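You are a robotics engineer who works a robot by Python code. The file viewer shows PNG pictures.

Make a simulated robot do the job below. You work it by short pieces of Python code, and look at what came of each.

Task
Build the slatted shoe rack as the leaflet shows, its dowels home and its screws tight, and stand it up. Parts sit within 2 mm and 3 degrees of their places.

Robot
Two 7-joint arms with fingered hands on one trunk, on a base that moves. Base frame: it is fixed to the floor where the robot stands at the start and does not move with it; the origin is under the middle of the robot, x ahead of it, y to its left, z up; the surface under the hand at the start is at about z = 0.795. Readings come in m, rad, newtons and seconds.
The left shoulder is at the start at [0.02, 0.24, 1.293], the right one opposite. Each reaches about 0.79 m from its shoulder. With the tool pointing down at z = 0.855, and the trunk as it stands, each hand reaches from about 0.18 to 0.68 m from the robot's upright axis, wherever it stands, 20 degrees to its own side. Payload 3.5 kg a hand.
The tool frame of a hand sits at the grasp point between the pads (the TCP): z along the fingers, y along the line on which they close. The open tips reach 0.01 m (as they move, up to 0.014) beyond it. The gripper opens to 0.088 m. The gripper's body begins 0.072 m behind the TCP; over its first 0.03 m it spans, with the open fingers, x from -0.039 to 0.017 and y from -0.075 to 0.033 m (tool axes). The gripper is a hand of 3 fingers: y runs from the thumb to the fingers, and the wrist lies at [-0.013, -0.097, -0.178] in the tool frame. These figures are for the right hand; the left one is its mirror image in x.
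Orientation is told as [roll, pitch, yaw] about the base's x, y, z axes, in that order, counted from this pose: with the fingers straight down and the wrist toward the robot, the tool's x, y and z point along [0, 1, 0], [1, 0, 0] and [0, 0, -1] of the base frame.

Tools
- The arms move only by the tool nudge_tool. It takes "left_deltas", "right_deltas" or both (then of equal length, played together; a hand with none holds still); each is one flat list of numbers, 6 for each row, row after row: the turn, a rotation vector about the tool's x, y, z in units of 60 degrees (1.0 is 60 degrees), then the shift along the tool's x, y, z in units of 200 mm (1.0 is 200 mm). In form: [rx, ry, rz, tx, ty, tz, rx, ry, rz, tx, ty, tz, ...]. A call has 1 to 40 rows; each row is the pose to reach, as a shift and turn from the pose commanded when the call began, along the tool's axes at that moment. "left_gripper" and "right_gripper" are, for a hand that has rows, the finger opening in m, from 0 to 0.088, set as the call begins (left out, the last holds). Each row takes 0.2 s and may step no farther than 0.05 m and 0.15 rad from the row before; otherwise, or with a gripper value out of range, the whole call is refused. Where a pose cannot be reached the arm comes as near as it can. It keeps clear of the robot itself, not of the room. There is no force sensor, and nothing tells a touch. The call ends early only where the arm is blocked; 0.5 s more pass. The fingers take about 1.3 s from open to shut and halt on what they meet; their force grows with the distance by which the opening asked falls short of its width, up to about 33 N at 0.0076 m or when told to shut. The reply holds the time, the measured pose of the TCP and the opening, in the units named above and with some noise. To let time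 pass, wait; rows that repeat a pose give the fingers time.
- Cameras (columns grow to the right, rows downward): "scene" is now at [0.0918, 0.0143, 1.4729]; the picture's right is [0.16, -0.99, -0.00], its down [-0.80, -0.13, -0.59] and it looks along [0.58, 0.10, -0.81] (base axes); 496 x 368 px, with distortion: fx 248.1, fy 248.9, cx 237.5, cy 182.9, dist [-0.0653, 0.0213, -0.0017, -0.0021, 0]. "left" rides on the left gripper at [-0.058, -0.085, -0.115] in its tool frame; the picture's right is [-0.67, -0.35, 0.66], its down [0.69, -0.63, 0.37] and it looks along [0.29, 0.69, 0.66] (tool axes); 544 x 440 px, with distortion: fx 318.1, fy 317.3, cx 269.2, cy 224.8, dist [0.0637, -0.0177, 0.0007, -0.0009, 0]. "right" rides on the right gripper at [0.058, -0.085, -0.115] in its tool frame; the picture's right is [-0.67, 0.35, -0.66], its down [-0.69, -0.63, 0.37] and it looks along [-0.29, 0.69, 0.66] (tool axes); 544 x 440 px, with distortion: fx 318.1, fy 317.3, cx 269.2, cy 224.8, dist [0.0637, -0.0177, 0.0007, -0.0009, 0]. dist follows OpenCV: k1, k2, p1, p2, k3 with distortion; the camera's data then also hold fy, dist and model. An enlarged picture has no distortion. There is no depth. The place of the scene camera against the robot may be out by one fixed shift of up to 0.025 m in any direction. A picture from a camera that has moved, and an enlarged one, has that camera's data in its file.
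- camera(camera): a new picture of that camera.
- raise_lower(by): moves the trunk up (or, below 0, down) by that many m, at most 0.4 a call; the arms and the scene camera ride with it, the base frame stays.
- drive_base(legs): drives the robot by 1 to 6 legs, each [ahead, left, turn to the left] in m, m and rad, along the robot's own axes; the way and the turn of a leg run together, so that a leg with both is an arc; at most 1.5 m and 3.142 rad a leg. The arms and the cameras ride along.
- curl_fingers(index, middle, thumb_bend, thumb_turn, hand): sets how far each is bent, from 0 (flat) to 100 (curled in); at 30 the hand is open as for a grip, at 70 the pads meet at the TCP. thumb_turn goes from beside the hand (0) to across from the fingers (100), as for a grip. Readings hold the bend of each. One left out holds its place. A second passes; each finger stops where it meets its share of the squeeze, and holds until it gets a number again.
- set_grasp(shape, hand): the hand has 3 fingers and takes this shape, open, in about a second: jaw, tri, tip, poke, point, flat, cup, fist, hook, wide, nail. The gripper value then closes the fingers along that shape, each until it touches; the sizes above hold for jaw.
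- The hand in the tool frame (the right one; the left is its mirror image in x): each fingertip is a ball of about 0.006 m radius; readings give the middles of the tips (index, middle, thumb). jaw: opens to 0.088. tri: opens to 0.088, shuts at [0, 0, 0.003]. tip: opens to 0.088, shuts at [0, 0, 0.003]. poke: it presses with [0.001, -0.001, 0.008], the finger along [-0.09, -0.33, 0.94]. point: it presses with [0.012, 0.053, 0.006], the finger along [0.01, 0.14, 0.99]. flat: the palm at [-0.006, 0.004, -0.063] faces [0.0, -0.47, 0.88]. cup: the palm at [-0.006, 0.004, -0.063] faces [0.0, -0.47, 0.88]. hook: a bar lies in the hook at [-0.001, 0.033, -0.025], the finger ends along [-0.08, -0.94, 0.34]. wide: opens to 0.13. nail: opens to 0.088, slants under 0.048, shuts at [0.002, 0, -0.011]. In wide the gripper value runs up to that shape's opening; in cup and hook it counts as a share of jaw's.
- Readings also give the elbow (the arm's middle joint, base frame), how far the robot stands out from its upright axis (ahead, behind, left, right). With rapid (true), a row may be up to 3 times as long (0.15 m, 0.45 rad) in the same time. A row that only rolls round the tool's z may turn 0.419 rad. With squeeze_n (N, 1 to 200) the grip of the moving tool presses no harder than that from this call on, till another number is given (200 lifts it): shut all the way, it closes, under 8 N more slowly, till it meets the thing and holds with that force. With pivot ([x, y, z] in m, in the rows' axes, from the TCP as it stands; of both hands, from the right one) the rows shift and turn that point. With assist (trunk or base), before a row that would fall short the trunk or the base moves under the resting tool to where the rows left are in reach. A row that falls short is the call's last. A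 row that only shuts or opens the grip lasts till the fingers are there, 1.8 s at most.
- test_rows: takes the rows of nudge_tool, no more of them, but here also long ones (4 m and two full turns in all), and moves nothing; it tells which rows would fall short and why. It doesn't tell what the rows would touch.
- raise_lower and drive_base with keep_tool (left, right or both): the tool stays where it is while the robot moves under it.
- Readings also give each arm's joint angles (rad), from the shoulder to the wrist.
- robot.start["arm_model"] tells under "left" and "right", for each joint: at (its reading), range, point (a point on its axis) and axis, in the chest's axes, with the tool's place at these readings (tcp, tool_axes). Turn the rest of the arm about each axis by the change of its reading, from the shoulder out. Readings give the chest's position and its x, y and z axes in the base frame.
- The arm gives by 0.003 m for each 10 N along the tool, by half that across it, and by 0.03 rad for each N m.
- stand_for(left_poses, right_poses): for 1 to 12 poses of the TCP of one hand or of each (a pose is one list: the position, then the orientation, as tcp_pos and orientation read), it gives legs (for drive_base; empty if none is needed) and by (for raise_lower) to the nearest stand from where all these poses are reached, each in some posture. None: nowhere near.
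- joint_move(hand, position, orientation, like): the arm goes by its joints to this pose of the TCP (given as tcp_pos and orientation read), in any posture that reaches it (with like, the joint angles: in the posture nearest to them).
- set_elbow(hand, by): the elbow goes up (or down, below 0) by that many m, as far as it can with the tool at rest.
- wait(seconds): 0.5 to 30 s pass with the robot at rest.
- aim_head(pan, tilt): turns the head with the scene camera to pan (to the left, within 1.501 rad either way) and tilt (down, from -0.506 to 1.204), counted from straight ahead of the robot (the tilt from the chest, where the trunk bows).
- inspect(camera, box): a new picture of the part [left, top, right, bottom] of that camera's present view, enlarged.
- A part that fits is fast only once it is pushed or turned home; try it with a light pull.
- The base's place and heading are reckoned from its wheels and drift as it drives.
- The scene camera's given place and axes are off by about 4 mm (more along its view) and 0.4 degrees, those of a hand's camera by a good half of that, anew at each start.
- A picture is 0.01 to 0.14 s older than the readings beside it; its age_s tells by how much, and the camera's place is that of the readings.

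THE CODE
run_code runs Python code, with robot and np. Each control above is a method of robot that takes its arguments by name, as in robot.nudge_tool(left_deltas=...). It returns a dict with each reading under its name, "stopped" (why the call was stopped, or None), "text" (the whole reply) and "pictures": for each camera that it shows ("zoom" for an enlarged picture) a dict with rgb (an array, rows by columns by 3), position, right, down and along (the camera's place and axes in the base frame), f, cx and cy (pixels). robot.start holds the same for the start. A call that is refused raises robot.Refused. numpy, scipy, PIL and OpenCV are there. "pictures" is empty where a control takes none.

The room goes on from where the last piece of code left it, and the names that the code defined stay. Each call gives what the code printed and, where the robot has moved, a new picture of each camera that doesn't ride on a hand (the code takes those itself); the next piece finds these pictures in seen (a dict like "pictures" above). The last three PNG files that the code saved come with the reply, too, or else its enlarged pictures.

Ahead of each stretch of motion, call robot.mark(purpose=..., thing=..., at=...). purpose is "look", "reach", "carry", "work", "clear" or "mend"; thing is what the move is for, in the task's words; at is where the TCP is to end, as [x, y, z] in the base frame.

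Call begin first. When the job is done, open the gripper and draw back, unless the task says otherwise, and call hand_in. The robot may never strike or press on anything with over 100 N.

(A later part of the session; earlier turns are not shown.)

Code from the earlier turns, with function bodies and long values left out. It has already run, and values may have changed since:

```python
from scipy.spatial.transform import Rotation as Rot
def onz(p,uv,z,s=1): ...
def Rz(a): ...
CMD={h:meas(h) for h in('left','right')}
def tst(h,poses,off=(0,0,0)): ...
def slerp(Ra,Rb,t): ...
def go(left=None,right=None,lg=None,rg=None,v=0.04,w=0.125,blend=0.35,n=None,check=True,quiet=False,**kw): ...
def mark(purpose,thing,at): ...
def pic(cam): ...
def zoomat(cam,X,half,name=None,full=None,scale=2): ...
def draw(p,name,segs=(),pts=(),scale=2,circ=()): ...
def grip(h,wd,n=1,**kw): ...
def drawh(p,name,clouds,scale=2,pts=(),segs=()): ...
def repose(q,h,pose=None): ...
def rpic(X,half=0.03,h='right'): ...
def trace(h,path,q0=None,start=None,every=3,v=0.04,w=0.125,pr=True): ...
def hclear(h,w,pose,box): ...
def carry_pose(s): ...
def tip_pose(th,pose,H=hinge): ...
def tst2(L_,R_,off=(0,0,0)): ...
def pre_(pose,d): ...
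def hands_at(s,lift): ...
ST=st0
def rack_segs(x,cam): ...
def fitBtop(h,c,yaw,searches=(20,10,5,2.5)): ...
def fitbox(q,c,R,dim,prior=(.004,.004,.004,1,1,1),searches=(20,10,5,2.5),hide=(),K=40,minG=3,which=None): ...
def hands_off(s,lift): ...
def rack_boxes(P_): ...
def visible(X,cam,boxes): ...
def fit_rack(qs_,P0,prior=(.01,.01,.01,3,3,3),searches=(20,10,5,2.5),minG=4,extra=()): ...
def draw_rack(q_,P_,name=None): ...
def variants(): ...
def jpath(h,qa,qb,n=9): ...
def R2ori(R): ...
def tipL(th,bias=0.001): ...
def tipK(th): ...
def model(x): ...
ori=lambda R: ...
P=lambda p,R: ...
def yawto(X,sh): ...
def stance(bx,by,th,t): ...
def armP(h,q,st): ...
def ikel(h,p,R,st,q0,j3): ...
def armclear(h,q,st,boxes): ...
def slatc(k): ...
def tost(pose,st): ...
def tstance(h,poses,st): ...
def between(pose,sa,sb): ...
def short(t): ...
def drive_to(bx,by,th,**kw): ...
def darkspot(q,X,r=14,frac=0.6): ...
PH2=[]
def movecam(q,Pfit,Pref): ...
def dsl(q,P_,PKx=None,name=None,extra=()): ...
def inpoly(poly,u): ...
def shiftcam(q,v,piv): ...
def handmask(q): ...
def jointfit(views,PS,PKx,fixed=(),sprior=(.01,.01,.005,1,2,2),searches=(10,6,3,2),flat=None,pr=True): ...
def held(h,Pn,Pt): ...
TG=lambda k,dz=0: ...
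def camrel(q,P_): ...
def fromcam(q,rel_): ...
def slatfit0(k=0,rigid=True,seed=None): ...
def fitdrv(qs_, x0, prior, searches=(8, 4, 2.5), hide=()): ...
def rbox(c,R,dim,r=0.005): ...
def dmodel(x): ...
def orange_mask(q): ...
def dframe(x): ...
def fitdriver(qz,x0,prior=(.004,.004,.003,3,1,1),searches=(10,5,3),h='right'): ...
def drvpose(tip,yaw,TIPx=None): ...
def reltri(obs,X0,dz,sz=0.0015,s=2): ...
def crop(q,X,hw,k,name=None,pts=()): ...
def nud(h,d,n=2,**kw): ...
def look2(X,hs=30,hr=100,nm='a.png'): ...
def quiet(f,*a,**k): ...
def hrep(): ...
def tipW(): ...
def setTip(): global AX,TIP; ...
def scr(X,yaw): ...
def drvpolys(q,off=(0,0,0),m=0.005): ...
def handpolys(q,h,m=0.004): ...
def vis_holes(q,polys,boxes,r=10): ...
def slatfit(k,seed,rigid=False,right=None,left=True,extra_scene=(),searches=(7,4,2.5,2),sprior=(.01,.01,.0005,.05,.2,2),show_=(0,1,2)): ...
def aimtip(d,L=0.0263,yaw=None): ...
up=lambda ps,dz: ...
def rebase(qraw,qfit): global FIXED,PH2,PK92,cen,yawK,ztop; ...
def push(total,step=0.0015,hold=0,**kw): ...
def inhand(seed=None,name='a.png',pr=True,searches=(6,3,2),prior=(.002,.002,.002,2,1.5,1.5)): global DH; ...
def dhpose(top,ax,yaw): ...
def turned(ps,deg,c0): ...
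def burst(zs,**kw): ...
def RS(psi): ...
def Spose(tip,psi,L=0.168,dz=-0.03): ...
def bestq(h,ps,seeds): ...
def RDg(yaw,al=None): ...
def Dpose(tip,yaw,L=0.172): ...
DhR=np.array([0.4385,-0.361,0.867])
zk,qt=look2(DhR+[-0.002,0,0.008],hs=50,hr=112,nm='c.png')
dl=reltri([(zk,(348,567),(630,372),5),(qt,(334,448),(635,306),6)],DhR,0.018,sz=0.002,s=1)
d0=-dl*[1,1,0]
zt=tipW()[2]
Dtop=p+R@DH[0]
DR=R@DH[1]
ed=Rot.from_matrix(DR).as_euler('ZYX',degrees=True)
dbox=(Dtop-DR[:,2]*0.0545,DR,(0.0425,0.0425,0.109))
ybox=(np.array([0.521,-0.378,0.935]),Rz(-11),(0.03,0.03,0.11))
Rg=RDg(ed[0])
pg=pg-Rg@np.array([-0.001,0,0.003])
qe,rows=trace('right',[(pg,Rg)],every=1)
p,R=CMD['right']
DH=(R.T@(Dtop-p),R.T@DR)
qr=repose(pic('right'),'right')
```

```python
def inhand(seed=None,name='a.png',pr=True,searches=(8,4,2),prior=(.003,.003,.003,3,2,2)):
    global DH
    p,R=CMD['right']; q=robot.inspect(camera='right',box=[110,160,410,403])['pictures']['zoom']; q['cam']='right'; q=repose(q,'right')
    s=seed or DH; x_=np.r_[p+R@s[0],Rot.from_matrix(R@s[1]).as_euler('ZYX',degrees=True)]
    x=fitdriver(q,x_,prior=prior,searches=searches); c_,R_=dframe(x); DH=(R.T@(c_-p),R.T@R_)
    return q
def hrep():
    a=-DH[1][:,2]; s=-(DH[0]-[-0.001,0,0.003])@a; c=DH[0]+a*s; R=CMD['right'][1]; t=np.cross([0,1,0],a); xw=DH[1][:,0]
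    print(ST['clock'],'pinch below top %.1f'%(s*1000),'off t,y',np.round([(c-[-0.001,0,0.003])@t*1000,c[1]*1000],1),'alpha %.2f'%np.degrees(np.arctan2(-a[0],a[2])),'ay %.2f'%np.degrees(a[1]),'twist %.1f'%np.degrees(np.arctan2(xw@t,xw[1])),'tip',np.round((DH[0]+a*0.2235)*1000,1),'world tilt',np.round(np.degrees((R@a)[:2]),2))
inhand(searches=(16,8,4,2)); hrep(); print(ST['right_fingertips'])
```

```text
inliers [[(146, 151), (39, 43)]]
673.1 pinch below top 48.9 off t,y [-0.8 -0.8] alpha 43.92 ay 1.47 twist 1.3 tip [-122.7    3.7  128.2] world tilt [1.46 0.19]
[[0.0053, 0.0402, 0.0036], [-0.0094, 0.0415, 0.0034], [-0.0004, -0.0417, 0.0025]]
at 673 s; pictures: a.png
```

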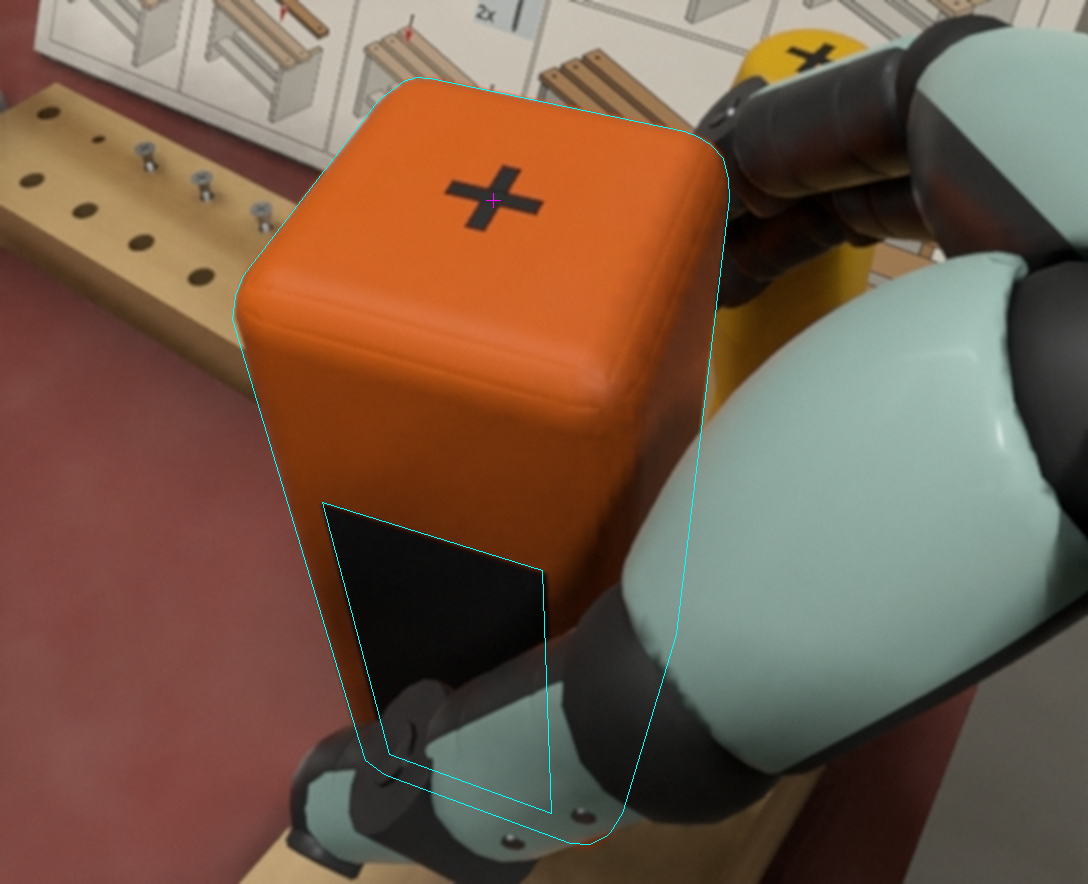

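```python
grip('right',0.033,n=2,squeeze_n=16); quiet(inhand); hrep()
DRV_HOME2=CMD['right']; p,R=CMD['right']
mark('carry','cordless screwdriver',p+[0,0,0.085])
go(right=[(p+[0,0,0.085],R)],v=0.018); print(np.round(ST['right_joint angles'],2),ST['right_fingertips'])
inhand(); hrep(); qt=rpic(tipW(),0.04); draw(qt,'b.png',pts=[tipW()])
```

```text
right pos [ 0.4377 -0.3617  0.9745] err mm [ 1.7  0.  -1. ] rot err deg [0.05 0.12 0.13] w 0.0345 t 674.8
[[0.0041, 0.0235, 0.0032], [-0.0084, 0.024, 0.0031], [0.0007, -0.0261, 0.0029]] [55.0, 54.0, 54.0, 100.0]
674.8 pinch below top 48.7 off t,y [-1.  -2.3] alpha 44.01 ay 1.60 twist 1.4 tip [-123.2    2.6  128. ] world tilt [1.6  0.11]
right pos [ 0.4384 -0.3624  1.0594] err mm [ 2.4 -0.7 -1.1] rot err deg [ 0.06 -0.05  0.13] w 0.036 t 676.8
[ 0.11  0.73  0.54  1.59  2.31 -2.12  0.61] [[0.0041, 0.0235, 0.0032], [-0.0097, 0.0243, 0.0024], [-0.0003, -0.0267, 0.0028]]
  inliers [[(152, 152), (24, 27)]]
676.8 pinch below top 48.1 off t,y [-1.3 -2.7] alpha 44.69 ay 1.52 twist 1.5 tip [-125.3    2.   126.8] world tilt [ 1.57 -0.57]
at 677 s; pictures: scene, a.png, b.png
```

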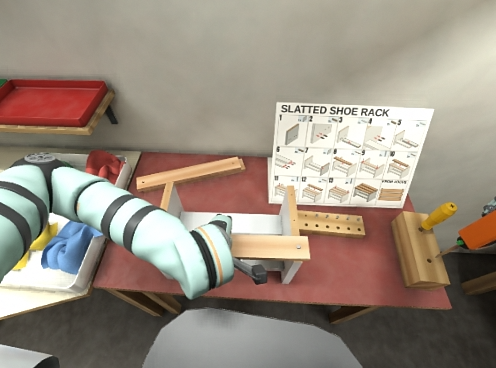

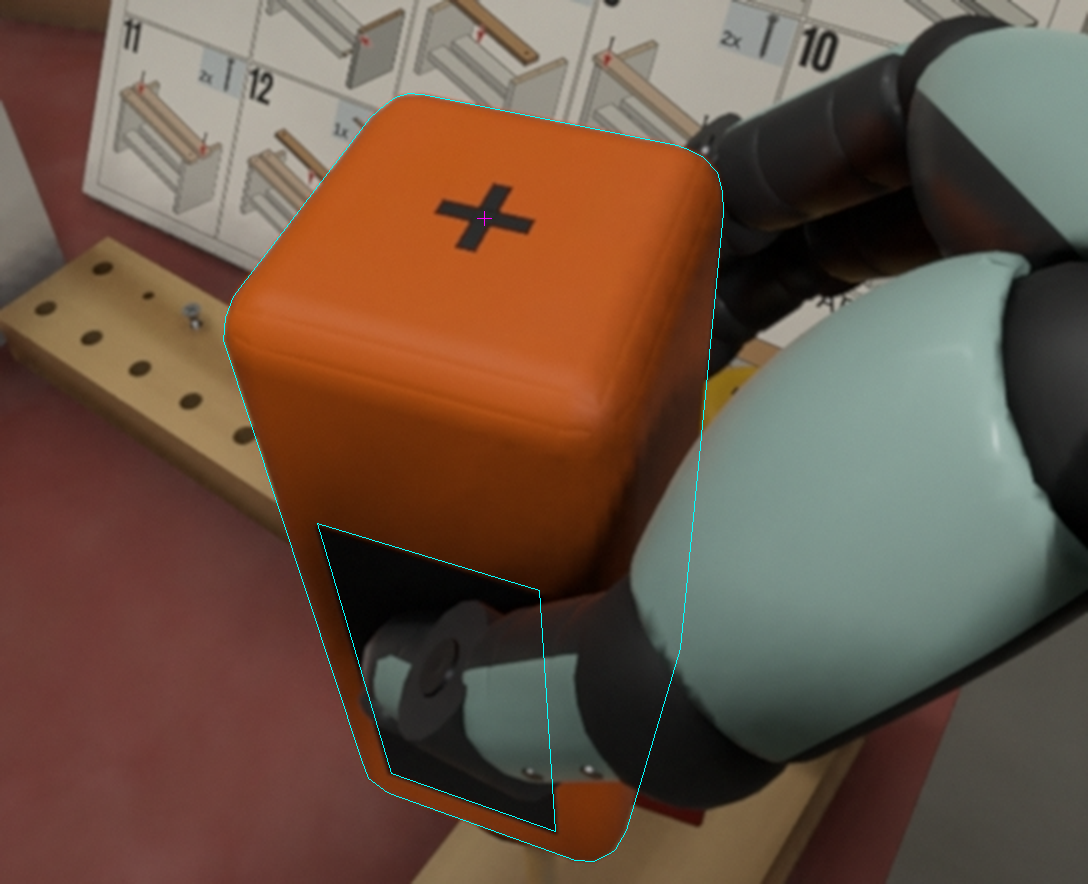

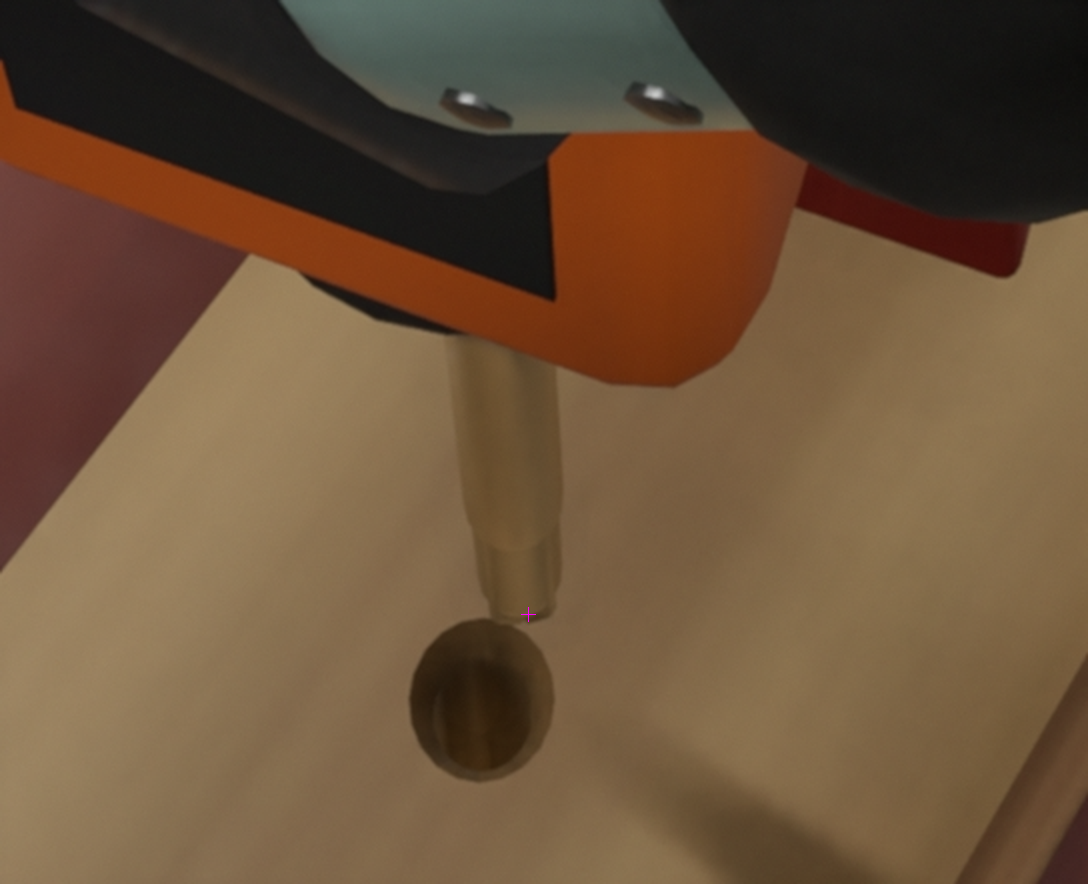

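```python
def drvpose(tip,yaw,L=0.0):
    a=-DH[1][:,2]; R=RDg(yaw); R=Rot.from_rotvec(np.cross(R@a,[0,0,-1.])).as_matrix()@R
    return (np.array(tip)-R@(DH[0]+a*(0.2235+L)),R)
HB=np.r_[PH2[3][:2],0.981]; offR=np.array([0.004,-0.003,0])
path=[drvpose([0.46,-0.30,0.91],8),drvpose([0.51,-0.17,0.98],22),drvpose([0.47,-0.05,1.015],37),drvpose(HB+offR+[0,0,0.012],40)]
qe,rows=trace('right',path,every=2,v=0.035); print(tst('right',rows+[up(rows[-1],-0.03)]))
```

```text
0 [ 0.44  -0.352  1.065] [ 0.11  0.72  0.53  1.62  2.3  -2.11  0.63] elbow [ 0.14 -0.33  1.08] 
2 [ 0.461 -0.303  1.087] [ 0.16  0.72  0.43  1.75  2.29 -2.07  0.76] elbow [ 0.16 -0.33  1.08] 
4 [ 0.484 -0.245  1.117] [ 0.26  0.73  0.29  1.84  2.29 -2.04  0.88] elbow [ 0.19 -0.34  1.09] 
6 [ 0.503 -0.186  1.148] [ 0.4   0.72  0.15  1.89  2.3  -2.01  0.98] elbow [ 0.23 -0.34  1.1 ] 
8 [ 0.497 -0.123  1.172] [ 0.51  0.69  0.02  1.98  2.32 -1.99  1.07] elbow [ 0.26 -0.33  1.11] 
10 [ 0.476 -0.059  1.189] [ 0.6   0.64 -0.1   2.08  2.32 -1.96  1.16] elbow [ 0.29 -0.31  1.11] 
12 [ 0.457 -0.013  1.175] [ 0.6   0.56 -0.2   2.16  2.24 -1.94  1.19] elbow [ 0.3  -0.29  1.1 ] 
13 [ 0.454 -0.005  1.171] [ 0.59  0.54 -0.22  2.17  2.22 -1.94  1.2 ] elbow [ 0.3  -0.29  1.09] 
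max joint step 0.07
every row is in reach
at 677 s; pictures: scene
```

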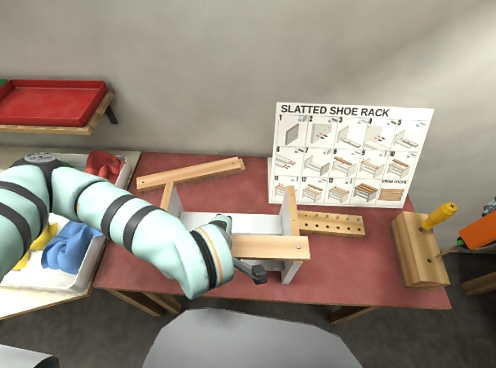

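```python
mark('reach','screw',path[-1][0]-[0,0,0.012])
go(right=path,v=0.035); print(np.round(ST['right_joint angles'],2))
quiet(inhand); hrep(); zk,qt=look2(HB+[0.002,-0.002,0.004],hs=40,nm='c.png')
```

```text
right pos [ 0.4526 -0.0052  1.1715] err mm [-0.9  0.1  0.2] rot err deg [0.24 0.24 0.09] w 0.0351 t 680.1
[ 0.6   0.54 -0.21  2.17  2.22 -1.94  1.21]
680.1 pinch below top 47.4 off t,y [-1.1 -2.4] alpha 44.14 ay 1.10 twist 1.3 tip [-124.4    1.   128.6] world tilt [-0.67  0.15]
split 880
at 680 s; pictures: scene, a.png, c.png
```

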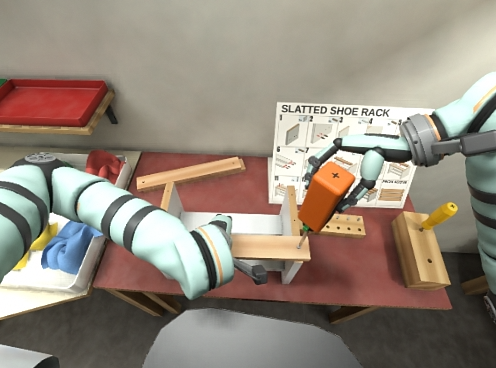

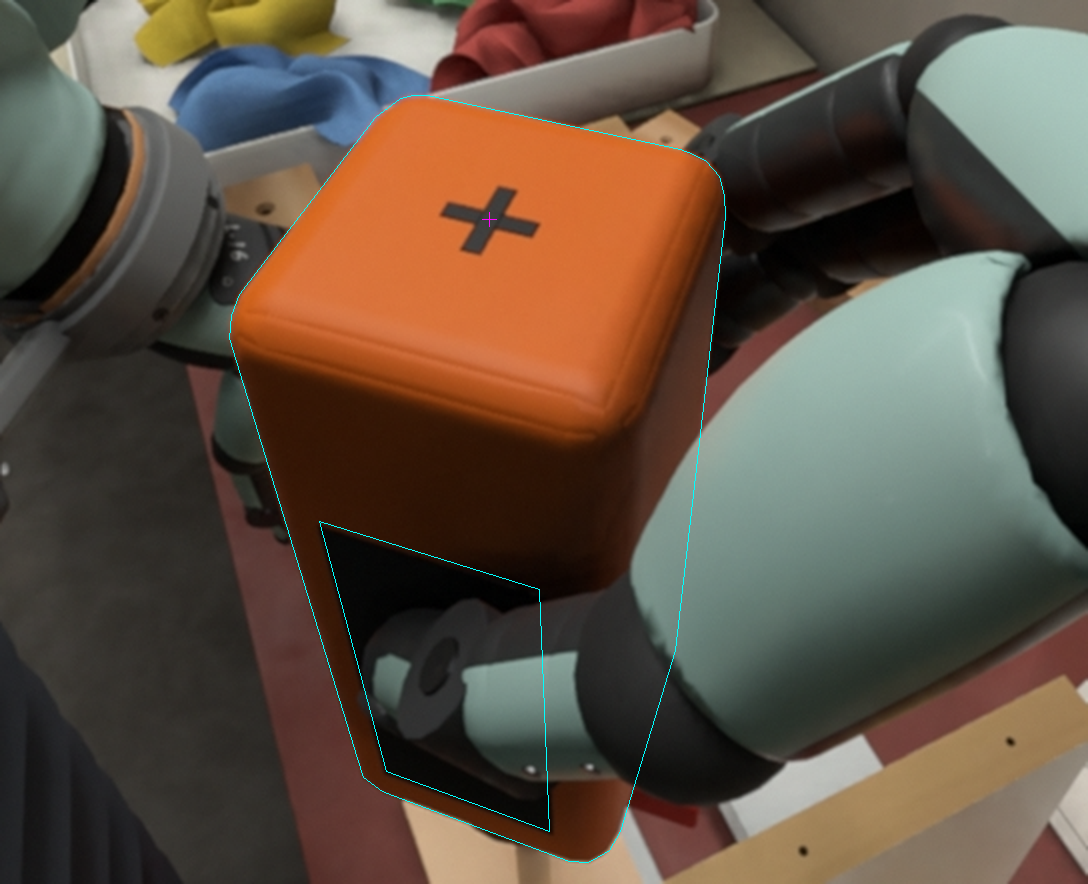

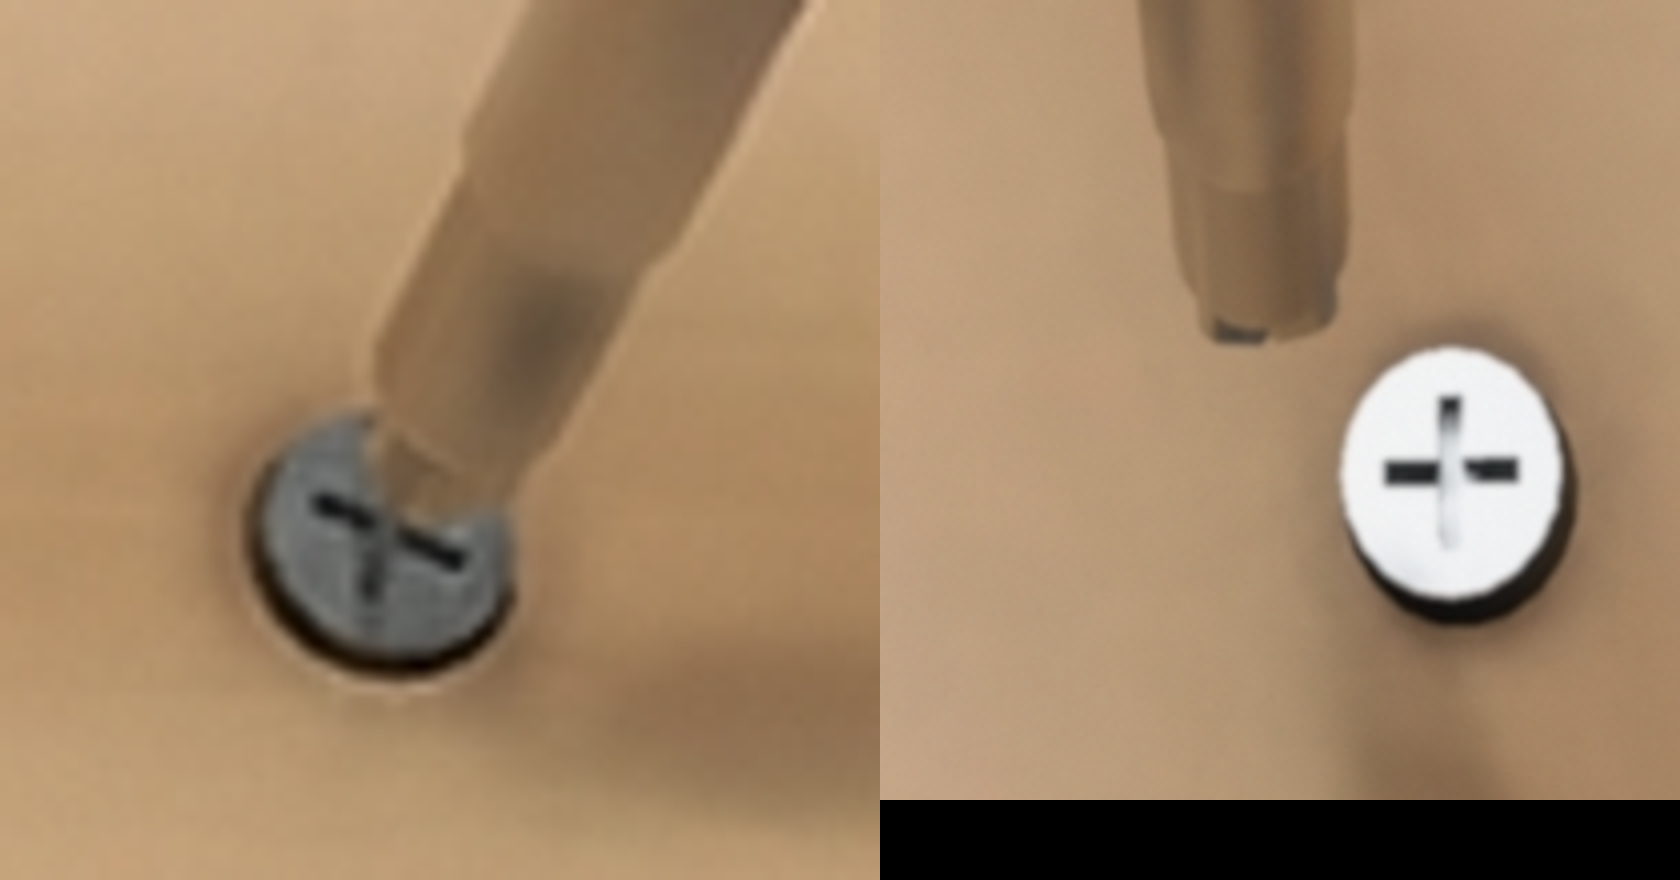

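```python
dl=reltri([(zk,(388,532),(412,515),6),(qt,(571,472),(388,338),6)],HB+[0,0,0.002],0.011,sz=0.003,s=1)
hd=onz(qt,np.array([571,472]),0.9825,1); print('body-fit',np.round((tipW()-hd)*1000,1))
g=aimtip(-dl+[0,0,0.003],L=0); go(right=[g],n=3); quiet(inhand); hrep(); zk,qt=look2(HB+[0.002,-0.002,0.004],hs=40,nm='c.png')
```

```text
delta mm [-5.05  3.12 14.39] res [ 0.   0.3  0.3 -0.2  1.1]
body-fit [-4.4  4.2  9.9]
right pos [ 0.4557 -0.0069  1.1613] err mm [-0.8  1.1  1.4] rot err deg [0.17 0.2  0.39] w 0.0351 t 681.2
681.2 pinch below top 47.4 off t,y [-1.  -2.3] alpha 44.01 ay 1.17 twist 1.3 tip [-124.1    1.2  128.9] world tilt [-0.04  0.14]
split 880
at 681 s; pictures: scene, a.png, c.png
```

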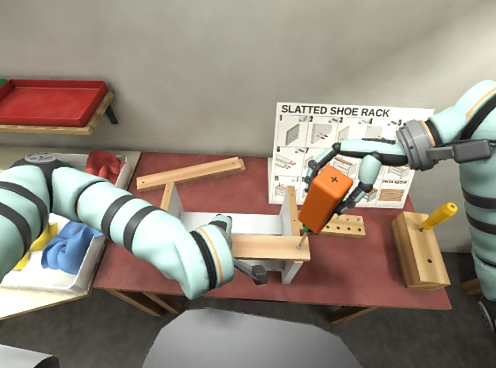

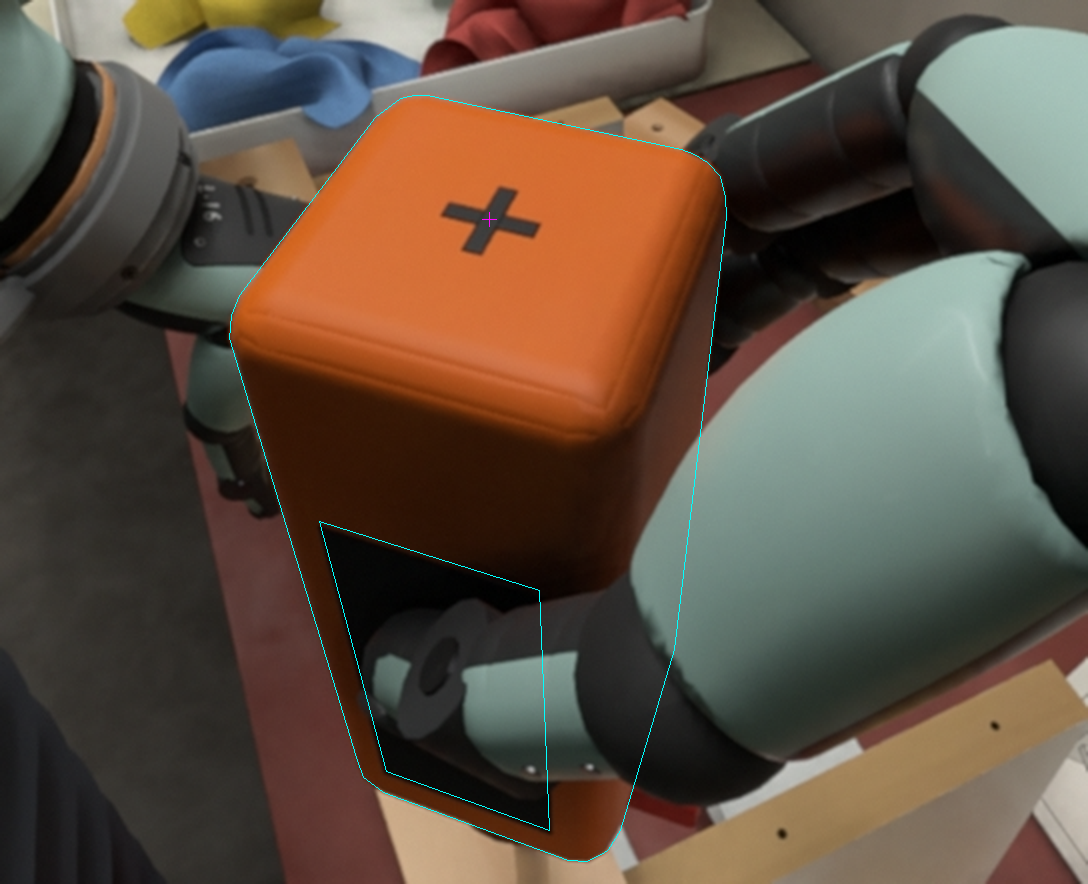

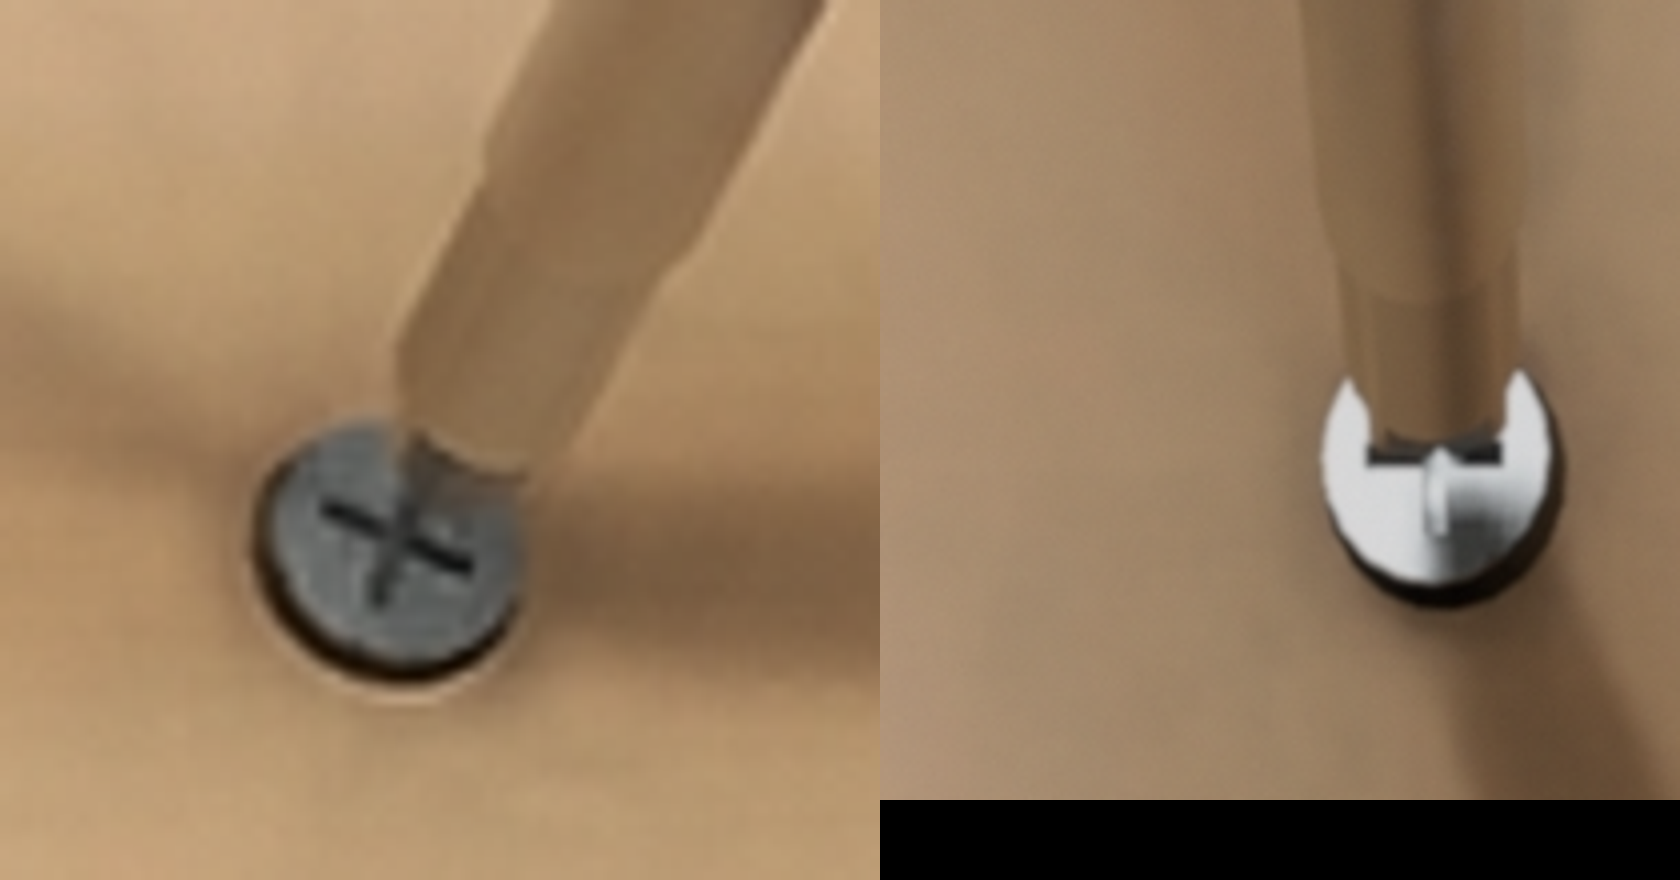

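```python
def seedslat(k): return TG(k)
PSf,Q=slatfit(0,TG(0),right=None,show_=(1,2),searches=(8,4,2))
dl=reltri([(zk,(397,540),(428,510),6),(qt,(555,455),(555,440),6)],HB+[0,0,0.002],0.003,sz=0.002,s=1)
```

```text
inl 580 / 582 slat [0.4605 0.1455 0.9739] rot [-0.   -0.03 -0.15] {'l': [0.34, 0.66, 1.06, 0.08, -0.05, 0.04], 's': [0.12, 0.16, -0.25, 0.01, 0.0, 0.03]}
holes used [0, 2, 0]
A err mm [0.5 0.3 0.1] B err mm [-0.1  0.3  0.1]
delta mm [-0.14 -0.37  2.87] res [-0.1 -0.1 -0.1  0.1 -0.1]
at 681 s; pictures: a.png, b.png
```

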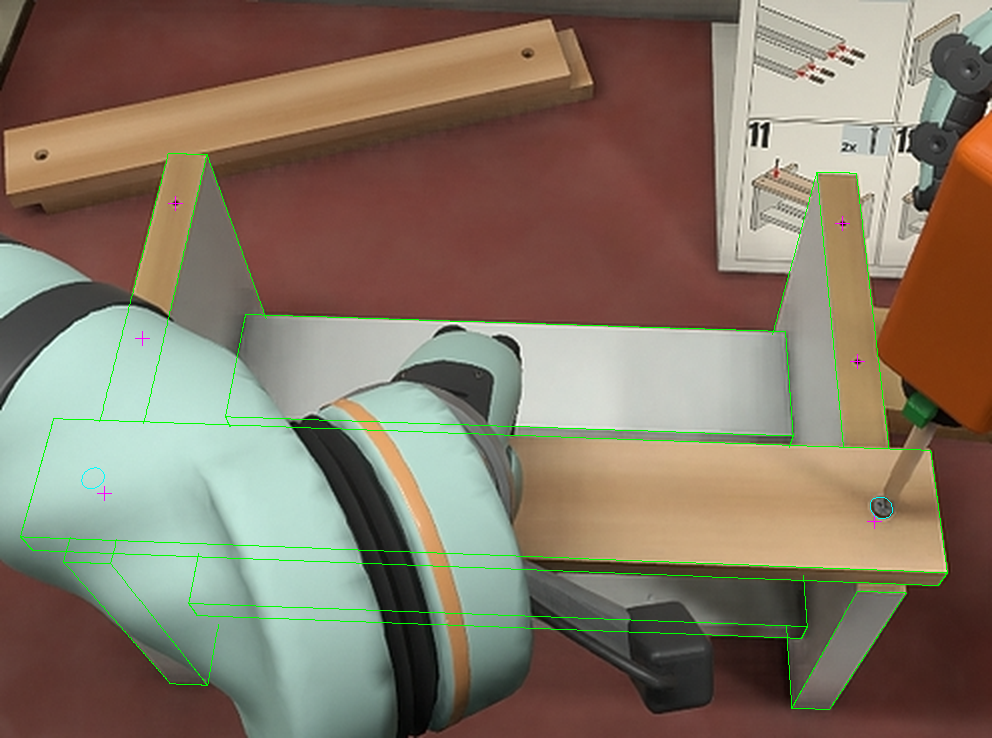

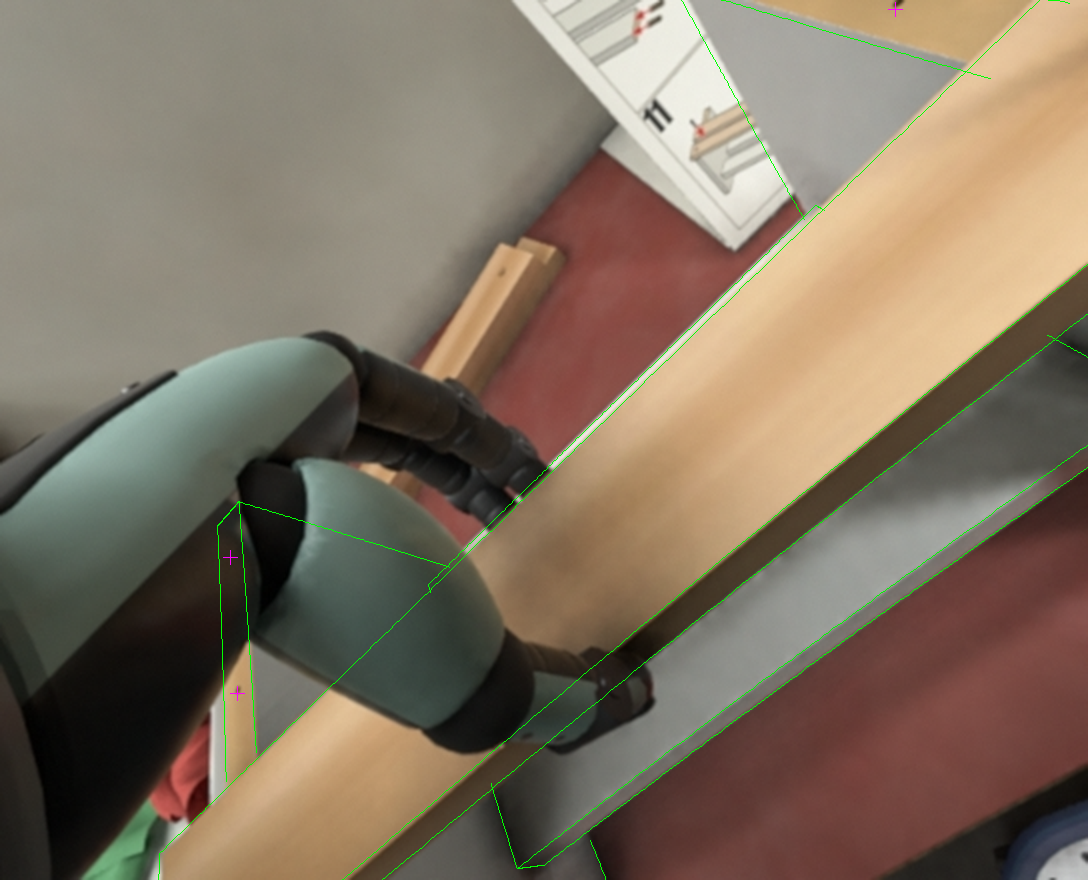

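```python
print(dl, HB, tipW(), CMD['right'])
zk,qt=look2(HB,hs=30,hr=100,nm='b.png')
q=inhand(); hrep()
```

```text
[-0.0001 -0.0004  0.0029] [ 0.4474 -0.004   0.981 ] [ 0.4543 -0.0088  0.981 ] (array([ 0.4565, -0.008 ,  1.1599]), array([[-0.451 ,  0.7659, -0.4582],
       [ 0.5583,  0.6426,  0.5247],
       [ 0.6963, -0.0192, -0.7175]]))
split 900
  inliers [[(120, 121)]]
681.2 pinch below top 47.4 off t,y [-1.  -2.3] alpha 44.01 ay 1.15 twist 1.3 tip [-124.1    1.2  128.9] world tilt [-0.05  0.13]
at 681 s; pictures: b.png, a.png
```

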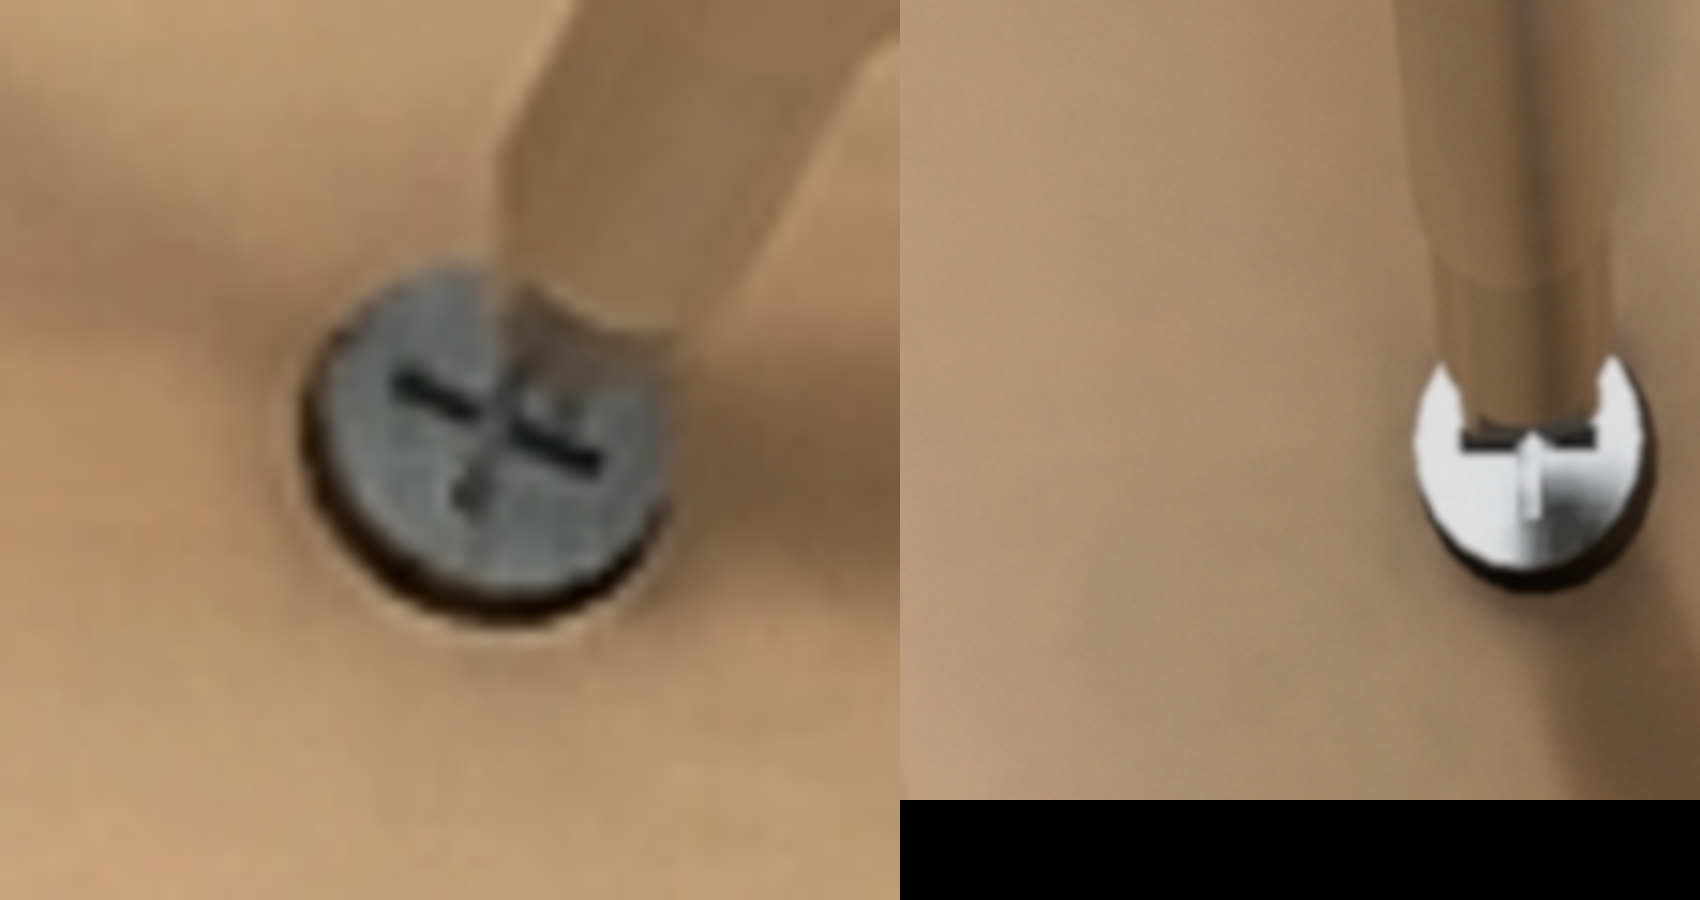

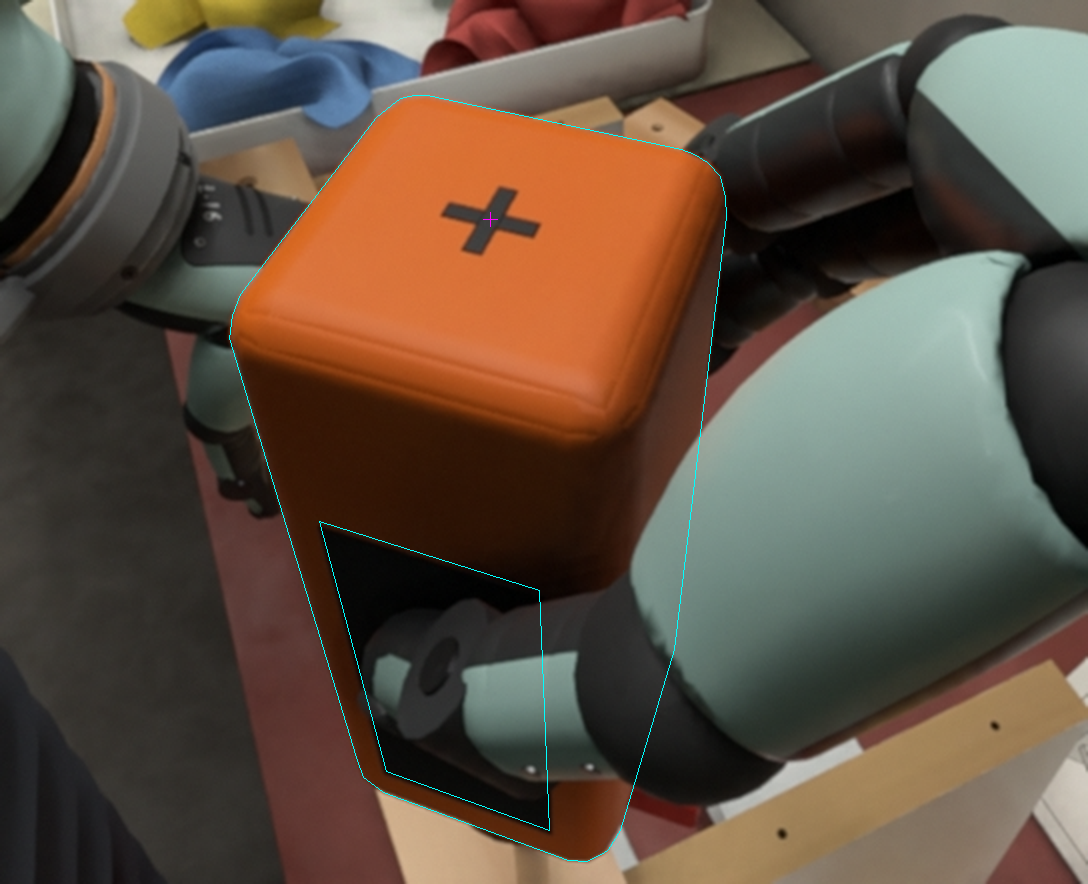

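```python
p,R=CMD['right']
mark('work','screw 1 in the front slat',p+[0,0,-0.012])
go(right=[(p+[0.00014,0.00037,-0.0057],R)],n=3)
print(ST['right_fingertips'])
zk,qt=look2(HB,hs=30,hr=100,nm='b.png')
q=inhand(); hrep()
```

```text
right pos [ 0.4559 -0.0072  1.1548] err mm [-0.7  0.4  0.6] rot err deg [0.17 0.2  0.39] w 0.0351 t 681.9
[[0.0041, 0.0235, 0.0032], [-0.0091, 0.0239, 0.0036], [-0.0003, -0.0267, 0.0028]]
split 900
  inliers [[(118, 118)]]
681.9 pinch below top 48.1 off t,y [-0.9 -2.4] alpha 43.97 ay 1.31 twist 1.0 tip [-123.4    1.6  128.6] world tilt [0.05 0.26]
at 682 s; pictures: scene, b.png, a.png
```

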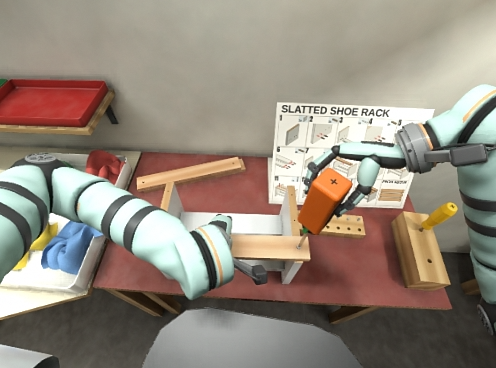

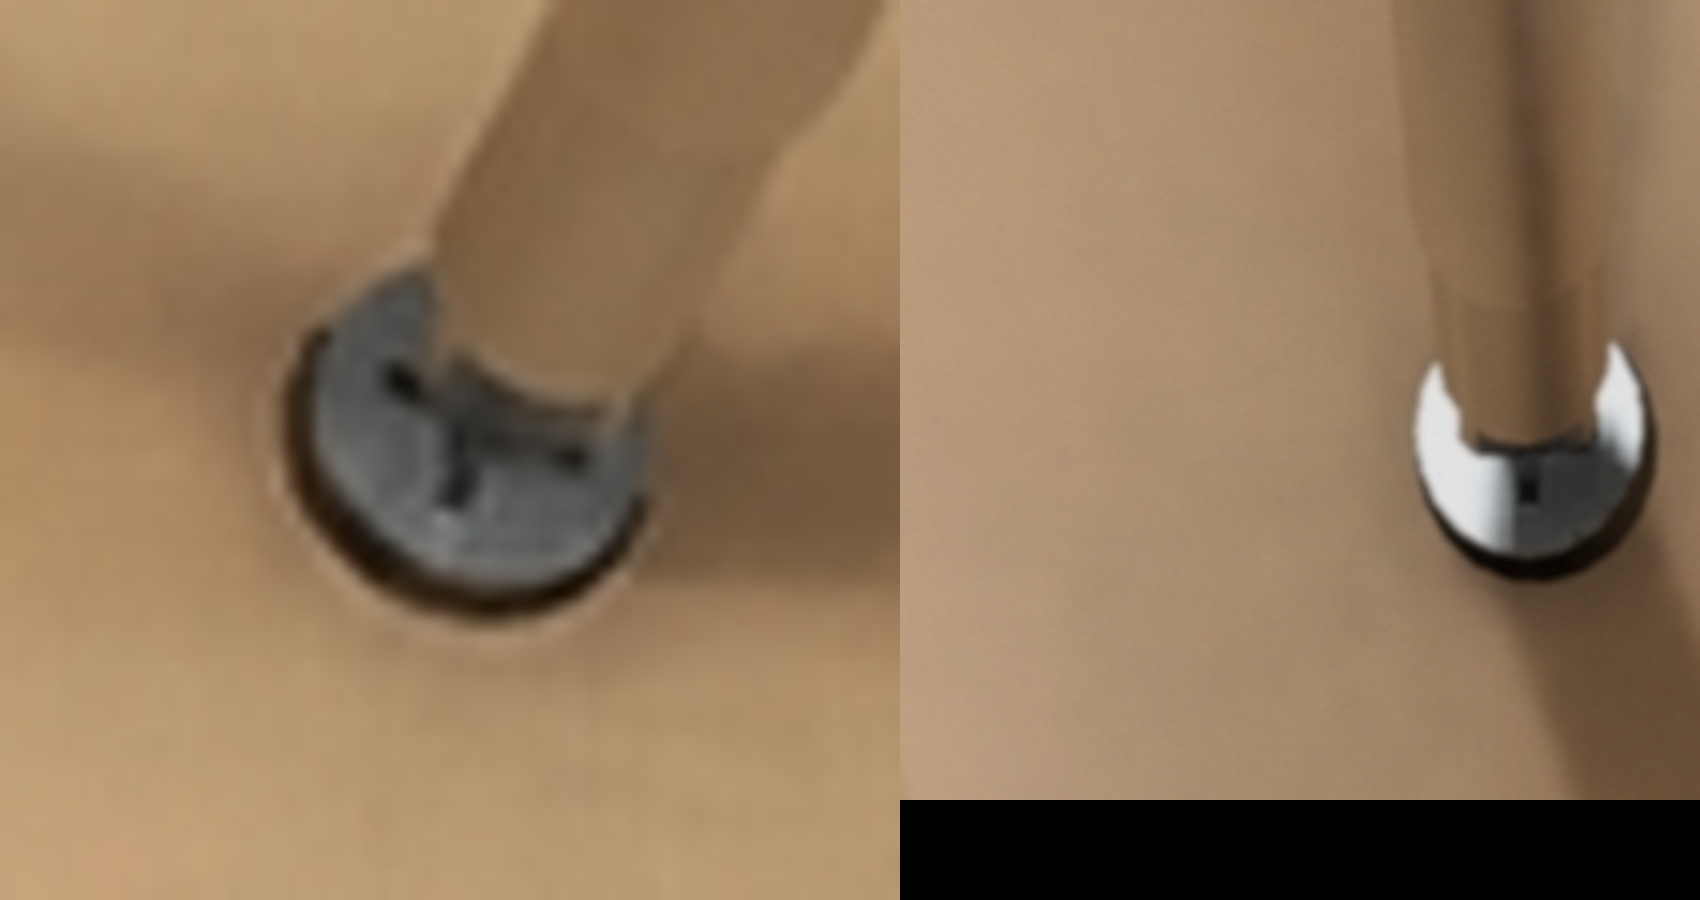

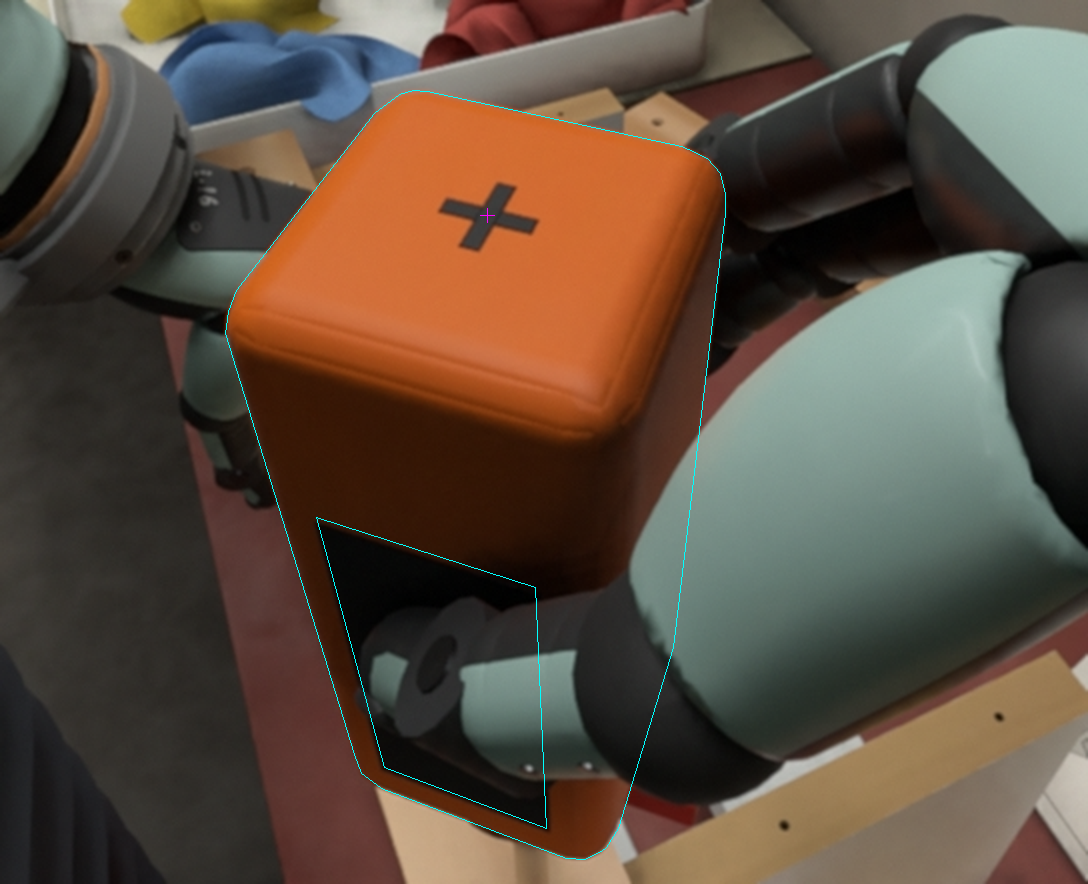

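```python
p0,R0s=CMD['right']
burst([0,1,3,6,8,9,9,9,9,9,9,6,4],squeeze_n=200)
zk,qt=look2(HB,hs=30,hr=100,nm='b.png')
q=inhand(); hrep()
```

```text
right pos [ 0.4557 -0.0079  1.1513] err mm [-0.9 -0.3  1.1] rot err deg [0.22 0.32 0.79] w 0.0358 t 684.5
[[0.006, 0.0225, 0.0025], [-0.0091, 0.0239, 0.0036], [0.0004, -0.0265, 0.0011]]
split 900
  inliers [[(137, 138)]]
684.5 pinch below top 49.6 off t,y [-0.4 -2.3] alpha 44.01 ay 1.06 twist 5.9 tip [-122.2    1.   127.8] world tilt [-0.11  0.08]
at 685 s; pictures: scene, b.png, a.png
```

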